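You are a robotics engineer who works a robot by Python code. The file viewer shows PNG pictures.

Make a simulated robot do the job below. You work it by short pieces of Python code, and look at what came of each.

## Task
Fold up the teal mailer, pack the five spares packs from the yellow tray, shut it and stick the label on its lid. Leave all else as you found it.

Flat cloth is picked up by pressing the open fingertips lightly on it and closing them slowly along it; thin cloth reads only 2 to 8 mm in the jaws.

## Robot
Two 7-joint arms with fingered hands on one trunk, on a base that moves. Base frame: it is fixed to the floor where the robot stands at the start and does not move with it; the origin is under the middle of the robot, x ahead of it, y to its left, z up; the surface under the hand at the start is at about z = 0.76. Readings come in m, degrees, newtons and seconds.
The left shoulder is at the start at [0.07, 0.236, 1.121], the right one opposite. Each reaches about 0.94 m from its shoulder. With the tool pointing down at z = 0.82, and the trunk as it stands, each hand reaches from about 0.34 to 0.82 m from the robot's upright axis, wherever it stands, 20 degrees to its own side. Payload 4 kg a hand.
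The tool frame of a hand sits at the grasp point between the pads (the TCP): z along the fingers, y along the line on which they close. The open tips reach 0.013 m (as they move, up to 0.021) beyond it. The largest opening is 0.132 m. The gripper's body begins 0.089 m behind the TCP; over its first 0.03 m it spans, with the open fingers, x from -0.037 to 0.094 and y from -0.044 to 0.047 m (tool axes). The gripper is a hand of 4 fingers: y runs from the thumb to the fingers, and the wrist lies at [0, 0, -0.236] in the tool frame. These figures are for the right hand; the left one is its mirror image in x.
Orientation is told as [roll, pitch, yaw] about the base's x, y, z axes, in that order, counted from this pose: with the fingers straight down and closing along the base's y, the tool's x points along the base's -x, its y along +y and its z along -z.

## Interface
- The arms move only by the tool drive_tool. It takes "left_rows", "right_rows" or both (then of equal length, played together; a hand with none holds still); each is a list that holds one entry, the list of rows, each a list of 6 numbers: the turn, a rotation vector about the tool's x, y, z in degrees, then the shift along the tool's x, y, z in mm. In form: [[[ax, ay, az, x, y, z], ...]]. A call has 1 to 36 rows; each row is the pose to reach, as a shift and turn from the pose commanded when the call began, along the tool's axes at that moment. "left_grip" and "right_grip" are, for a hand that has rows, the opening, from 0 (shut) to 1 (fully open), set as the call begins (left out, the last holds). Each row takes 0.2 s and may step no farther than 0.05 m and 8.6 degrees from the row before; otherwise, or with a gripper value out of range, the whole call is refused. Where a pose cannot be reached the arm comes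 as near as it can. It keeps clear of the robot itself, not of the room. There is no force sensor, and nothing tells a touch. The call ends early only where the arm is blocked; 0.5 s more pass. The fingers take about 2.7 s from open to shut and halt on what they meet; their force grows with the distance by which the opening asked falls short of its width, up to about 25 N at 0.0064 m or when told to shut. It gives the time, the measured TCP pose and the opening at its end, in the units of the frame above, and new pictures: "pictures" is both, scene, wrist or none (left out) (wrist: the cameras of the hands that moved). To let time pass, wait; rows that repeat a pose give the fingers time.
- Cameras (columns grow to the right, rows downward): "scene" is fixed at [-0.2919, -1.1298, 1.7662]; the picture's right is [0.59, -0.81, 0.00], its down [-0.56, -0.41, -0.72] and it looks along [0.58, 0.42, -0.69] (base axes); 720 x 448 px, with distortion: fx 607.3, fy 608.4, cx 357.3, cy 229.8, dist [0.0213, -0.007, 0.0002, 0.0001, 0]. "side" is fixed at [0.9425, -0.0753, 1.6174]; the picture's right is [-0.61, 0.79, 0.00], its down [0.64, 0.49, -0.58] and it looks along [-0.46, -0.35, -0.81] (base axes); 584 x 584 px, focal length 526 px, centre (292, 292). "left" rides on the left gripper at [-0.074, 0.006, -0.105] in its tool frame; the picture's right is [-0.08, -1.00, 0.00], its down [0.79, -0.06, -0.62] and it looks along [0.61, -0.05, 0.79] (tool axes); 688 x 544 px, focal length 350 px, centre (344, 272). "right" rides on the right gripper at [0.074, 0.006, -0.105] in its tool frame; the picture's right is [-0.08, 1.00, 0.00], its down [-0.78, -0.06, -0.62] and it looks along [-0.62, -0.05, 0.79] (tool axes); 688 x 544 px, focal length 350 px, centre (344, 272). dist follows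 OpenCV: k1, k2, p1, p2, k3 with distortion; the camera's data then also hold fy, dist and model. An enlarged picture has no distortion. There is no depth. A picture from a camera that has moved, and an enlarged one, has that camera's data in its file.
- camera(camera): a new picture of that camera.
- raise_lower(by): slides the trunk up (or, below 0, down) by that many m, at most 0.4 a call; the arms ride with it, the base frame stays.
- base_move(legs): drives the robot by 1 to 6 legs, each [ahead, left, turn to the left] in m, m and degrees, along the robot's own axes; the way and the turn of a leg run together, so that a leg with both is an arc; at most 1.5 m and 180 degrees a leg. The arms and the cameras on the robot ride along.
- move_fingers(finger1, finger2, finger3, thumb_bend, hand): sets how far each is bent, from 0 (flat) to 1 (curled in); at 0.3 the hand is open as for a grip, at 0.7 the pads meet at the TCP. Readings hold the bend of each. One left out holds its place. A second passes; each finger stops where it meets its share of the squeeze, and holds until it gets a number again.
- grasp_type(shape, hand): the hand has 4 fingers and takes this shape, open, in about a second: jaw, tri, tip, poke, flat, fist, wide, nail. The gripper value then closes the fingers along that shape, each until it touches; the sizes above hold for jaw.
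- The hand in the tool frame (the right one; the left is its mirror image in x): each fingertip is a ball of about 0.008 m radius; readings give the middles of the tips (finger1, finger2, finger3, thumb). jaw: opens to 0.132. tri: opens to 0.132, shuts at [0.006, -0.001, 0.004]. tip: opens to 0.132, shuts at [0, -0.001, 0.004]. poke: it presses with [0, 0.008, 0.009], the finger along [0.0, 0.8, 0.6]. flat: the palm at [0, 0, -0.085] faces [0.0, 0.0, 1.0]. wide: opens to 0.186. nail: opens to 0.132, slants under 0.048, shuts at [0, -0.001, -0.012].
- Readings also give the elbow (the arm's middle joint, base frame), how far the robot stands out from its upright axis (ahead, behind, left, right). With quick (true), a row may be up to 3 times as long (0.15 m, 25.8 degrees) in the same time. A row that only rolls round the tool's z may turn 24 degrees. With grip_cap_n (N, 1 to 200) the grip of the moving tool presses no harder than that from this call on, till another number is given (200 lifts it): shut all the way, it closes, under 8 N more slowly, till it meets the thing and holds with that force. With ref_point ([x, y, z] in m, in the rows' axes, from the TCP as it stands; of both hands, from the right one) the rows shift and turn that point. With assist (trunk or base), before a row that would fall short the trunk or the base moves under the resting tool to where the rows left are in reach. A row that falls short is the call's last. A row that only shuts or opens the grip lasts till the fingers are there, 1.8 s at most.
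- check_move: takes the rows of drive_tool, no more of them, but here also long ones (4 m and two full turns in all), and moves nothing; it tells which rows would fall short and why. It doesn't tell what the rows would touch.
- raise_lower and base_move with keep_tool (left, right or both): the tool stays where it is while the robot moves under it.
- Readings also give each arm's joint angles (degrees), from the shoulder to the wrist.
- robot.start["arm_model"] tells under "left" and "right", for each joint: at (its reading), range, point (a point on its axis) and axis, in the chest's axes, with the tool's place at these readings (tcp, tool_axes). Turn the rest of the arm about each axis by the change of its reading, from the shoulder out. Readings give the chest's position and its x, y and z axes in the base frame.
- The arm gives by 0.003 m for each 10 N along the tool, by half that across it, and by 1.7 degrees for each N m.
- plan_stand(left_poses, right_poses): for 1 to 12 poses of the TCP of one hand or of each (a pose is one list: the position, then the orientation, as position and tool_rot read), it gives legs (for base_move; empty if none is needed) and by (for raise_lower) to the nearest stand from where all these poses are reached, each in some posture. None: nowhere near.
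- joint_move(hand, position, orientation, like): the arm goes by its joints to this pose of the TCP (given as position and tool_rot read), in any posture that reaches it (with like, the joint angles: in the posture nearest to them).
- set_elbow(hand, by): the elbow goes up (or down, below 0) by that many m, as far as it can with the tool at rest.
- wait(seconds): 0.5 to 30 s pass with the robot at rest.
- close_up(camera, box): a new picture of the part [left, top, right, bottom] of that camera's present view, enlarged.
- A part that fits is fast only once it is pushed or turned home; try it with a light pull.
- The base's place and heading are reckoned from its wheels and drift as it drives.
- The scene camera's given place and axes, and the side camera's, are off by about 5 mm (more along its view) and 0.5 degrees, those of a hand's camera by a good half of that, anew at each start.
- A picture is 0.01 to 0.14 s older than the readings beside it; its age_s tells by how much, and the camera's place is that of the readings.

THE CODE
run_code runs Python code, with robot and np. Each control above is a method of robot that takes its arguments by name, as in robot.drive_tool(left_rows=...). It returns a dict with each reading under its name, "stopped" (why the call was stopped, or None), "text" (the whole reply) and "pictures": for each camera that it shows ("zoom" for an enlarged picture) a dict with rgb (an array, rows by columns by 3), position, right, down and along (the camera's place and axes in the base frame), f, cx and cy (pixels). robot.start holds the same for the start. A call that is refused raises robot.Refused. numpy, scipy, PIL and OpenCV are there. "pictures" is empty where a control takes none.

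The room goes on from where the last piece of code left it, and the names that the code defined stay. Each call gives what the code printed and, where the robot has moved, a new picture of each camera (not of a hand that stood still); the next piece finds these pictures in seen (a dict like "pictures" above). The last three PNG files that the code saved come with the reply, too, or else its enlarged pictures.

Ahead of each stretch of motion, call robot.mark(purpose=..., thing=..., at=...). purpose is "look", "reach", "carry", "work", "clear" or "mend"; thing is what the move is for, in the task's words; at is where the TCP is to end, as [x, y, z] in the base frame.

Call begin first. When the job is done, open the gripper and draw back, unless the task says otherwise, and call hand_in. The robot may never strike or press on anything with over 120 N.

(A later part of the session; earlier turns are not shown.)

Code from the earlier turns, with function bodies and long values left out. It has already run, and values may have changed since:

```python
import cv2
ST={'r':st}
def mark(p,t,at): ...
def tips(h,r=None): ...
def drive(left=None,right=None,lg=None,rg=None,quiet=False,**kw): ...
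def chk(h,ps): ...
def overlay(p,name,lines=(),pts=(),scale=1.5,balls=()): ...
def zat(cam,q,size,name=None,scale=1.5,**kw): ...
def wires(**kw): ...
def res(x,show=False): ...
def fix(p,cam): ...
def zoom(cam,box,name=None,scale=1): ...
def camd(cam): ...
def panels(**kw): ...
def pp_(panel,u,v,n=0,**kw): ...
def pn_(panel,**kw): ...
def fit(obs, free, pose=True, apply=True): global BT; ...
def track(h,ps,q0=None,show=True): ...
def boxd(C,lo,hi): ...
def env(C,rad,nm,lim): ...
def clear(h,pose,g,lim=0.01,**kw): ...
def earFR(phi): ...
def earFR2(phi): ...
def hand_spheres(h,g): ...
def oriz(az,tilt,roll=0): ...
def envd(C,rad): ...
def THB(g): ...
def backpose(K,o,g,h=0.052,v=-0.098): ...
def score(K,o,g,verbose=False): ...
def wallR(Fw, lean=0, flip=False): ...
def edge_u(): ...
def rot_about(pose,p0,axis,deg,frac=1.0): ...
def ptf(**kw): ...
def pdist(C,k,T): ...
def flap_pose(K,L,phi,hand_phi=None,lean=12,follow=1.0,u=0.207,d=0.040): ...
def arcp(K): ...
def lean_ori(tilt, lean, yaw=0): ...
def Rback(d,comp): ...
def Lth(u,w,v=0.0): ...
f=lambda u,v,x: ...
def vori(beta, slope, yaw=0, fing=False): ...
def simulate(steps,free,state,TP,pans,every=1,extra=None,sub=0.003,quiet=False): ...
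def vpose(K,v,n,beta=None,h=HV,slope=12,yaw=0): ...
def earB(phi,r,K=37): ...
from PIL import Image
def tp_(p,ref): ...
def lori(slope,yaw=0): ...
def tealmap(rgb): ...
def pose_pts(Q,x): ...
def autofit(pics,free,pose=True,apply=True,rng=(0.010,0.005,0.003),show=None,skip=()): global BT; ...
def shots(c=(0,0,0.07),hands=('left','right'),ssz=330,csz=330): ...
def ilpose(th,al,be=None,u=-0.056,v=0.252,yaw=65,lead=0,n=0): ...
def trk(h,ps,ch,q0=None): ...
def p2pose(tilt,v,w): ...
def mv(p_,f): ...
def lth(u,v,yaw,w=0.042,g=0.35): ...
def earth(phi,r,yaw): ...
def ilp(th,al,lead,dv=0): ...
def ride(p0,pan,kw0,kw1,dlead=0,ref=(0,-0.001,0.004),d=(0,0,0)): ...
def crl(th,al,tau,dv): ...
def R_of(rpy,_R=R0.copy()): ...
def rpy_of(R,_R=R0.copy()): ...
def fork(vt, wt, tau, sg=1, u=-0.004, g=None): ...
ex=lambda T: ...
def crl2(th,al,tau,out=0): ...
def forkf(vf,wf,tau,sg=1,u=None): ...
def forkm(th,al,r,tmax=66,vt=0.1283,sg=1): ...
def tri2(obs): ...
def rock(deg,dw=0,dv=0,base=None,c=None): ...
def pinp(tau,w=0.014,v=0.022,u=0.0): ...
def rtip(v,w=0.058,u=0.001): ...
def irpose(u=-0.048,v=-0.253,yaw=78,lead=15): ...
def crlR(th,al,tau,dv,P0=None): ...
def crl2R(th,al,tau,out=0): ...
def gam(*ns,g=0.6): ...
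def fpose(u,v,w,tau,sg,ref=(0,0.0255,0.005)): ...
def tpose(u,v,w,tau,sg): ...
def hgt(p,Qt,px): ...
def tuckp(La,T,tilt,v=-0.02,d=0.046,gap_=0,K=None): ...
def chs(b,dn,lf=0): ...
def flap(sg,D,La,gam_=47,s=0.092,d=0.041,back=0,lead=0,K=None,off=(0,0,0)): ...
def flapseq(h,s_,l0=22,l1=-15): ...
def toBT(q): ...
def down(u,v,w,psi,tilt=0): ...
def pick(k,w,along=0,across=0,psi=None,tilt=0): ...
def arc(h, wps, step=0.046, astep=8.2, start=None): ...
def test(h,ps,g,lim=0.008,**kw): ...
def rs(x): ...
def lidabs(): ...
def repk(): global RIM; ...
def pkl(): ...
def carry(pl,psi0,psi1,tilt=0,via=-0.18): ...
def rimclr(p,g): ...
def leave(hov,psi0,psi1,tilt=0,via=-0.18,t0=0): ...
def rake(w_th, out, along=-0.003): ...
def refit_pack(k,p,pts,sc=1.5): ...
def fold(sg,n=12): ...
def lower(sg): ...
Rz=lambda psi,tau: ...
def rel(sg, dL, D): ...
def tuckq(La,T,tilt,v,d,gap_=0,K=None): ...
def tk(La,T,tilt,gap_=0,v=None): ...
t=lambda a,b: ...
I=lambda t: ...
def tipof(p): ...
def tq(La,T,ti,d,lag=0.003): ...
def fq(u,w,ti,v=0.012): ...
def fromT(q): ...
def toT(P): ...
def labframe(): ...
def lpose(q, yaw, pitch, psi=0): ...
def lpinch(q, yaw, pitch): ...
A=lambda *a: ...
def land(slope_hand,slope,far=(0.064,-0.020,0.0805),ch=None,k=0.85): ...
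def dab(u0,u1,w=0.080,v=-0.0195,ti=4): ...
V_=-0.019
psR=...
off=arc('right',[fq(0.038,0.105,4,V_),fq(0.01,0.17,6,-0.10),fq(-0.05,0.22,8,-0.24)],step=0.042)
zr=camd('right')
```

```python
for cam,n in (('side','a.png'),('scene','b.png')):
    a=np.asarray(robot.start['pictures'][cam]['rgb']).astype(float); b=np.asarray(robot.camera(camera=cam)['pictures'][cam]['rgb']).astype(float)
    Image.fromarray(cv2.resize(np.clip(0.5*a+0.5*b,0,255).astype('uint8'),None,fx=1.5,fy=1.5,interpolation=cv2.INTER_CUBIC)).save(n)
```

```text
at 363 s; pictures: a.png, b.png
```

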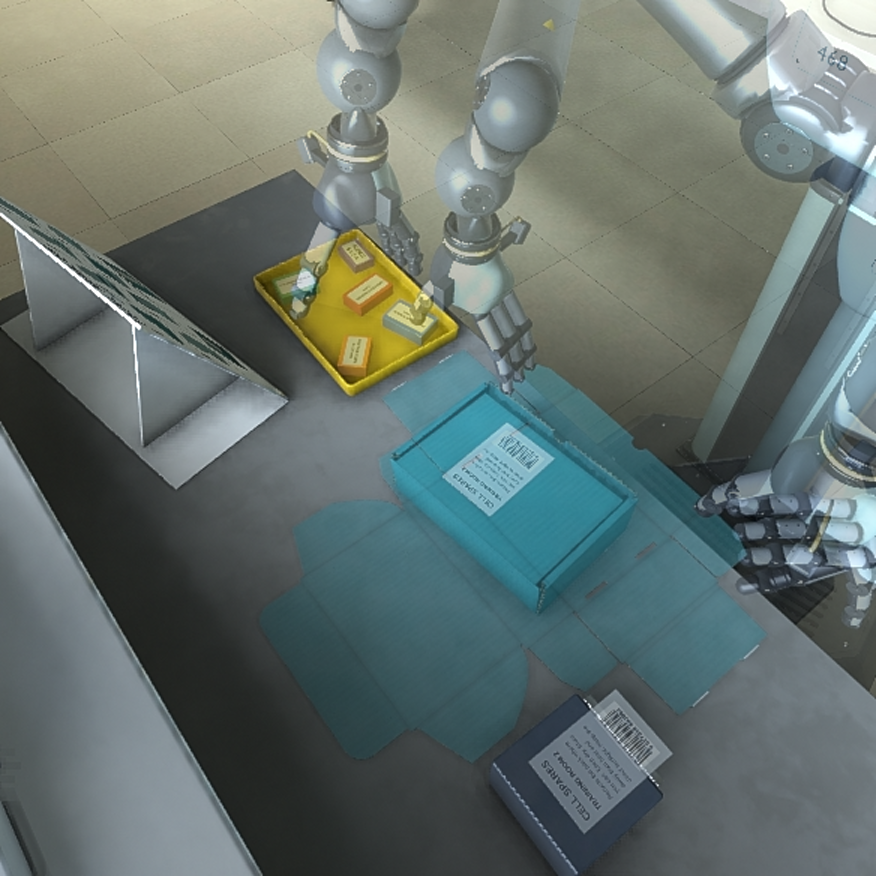

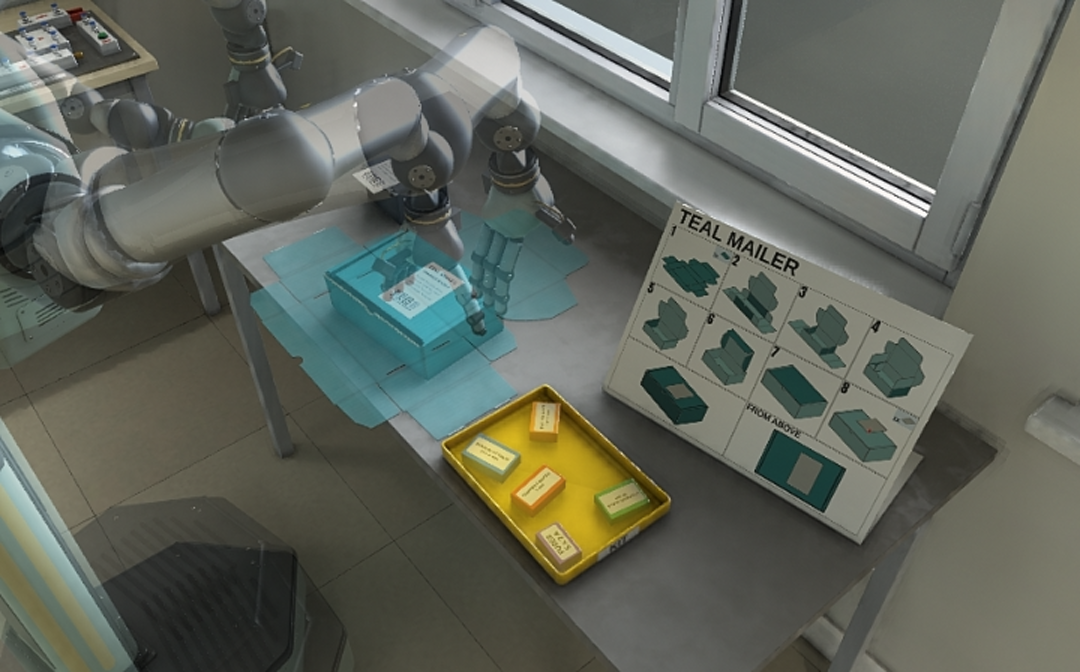

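Request:
hand_in()

```text
Handed in.
```

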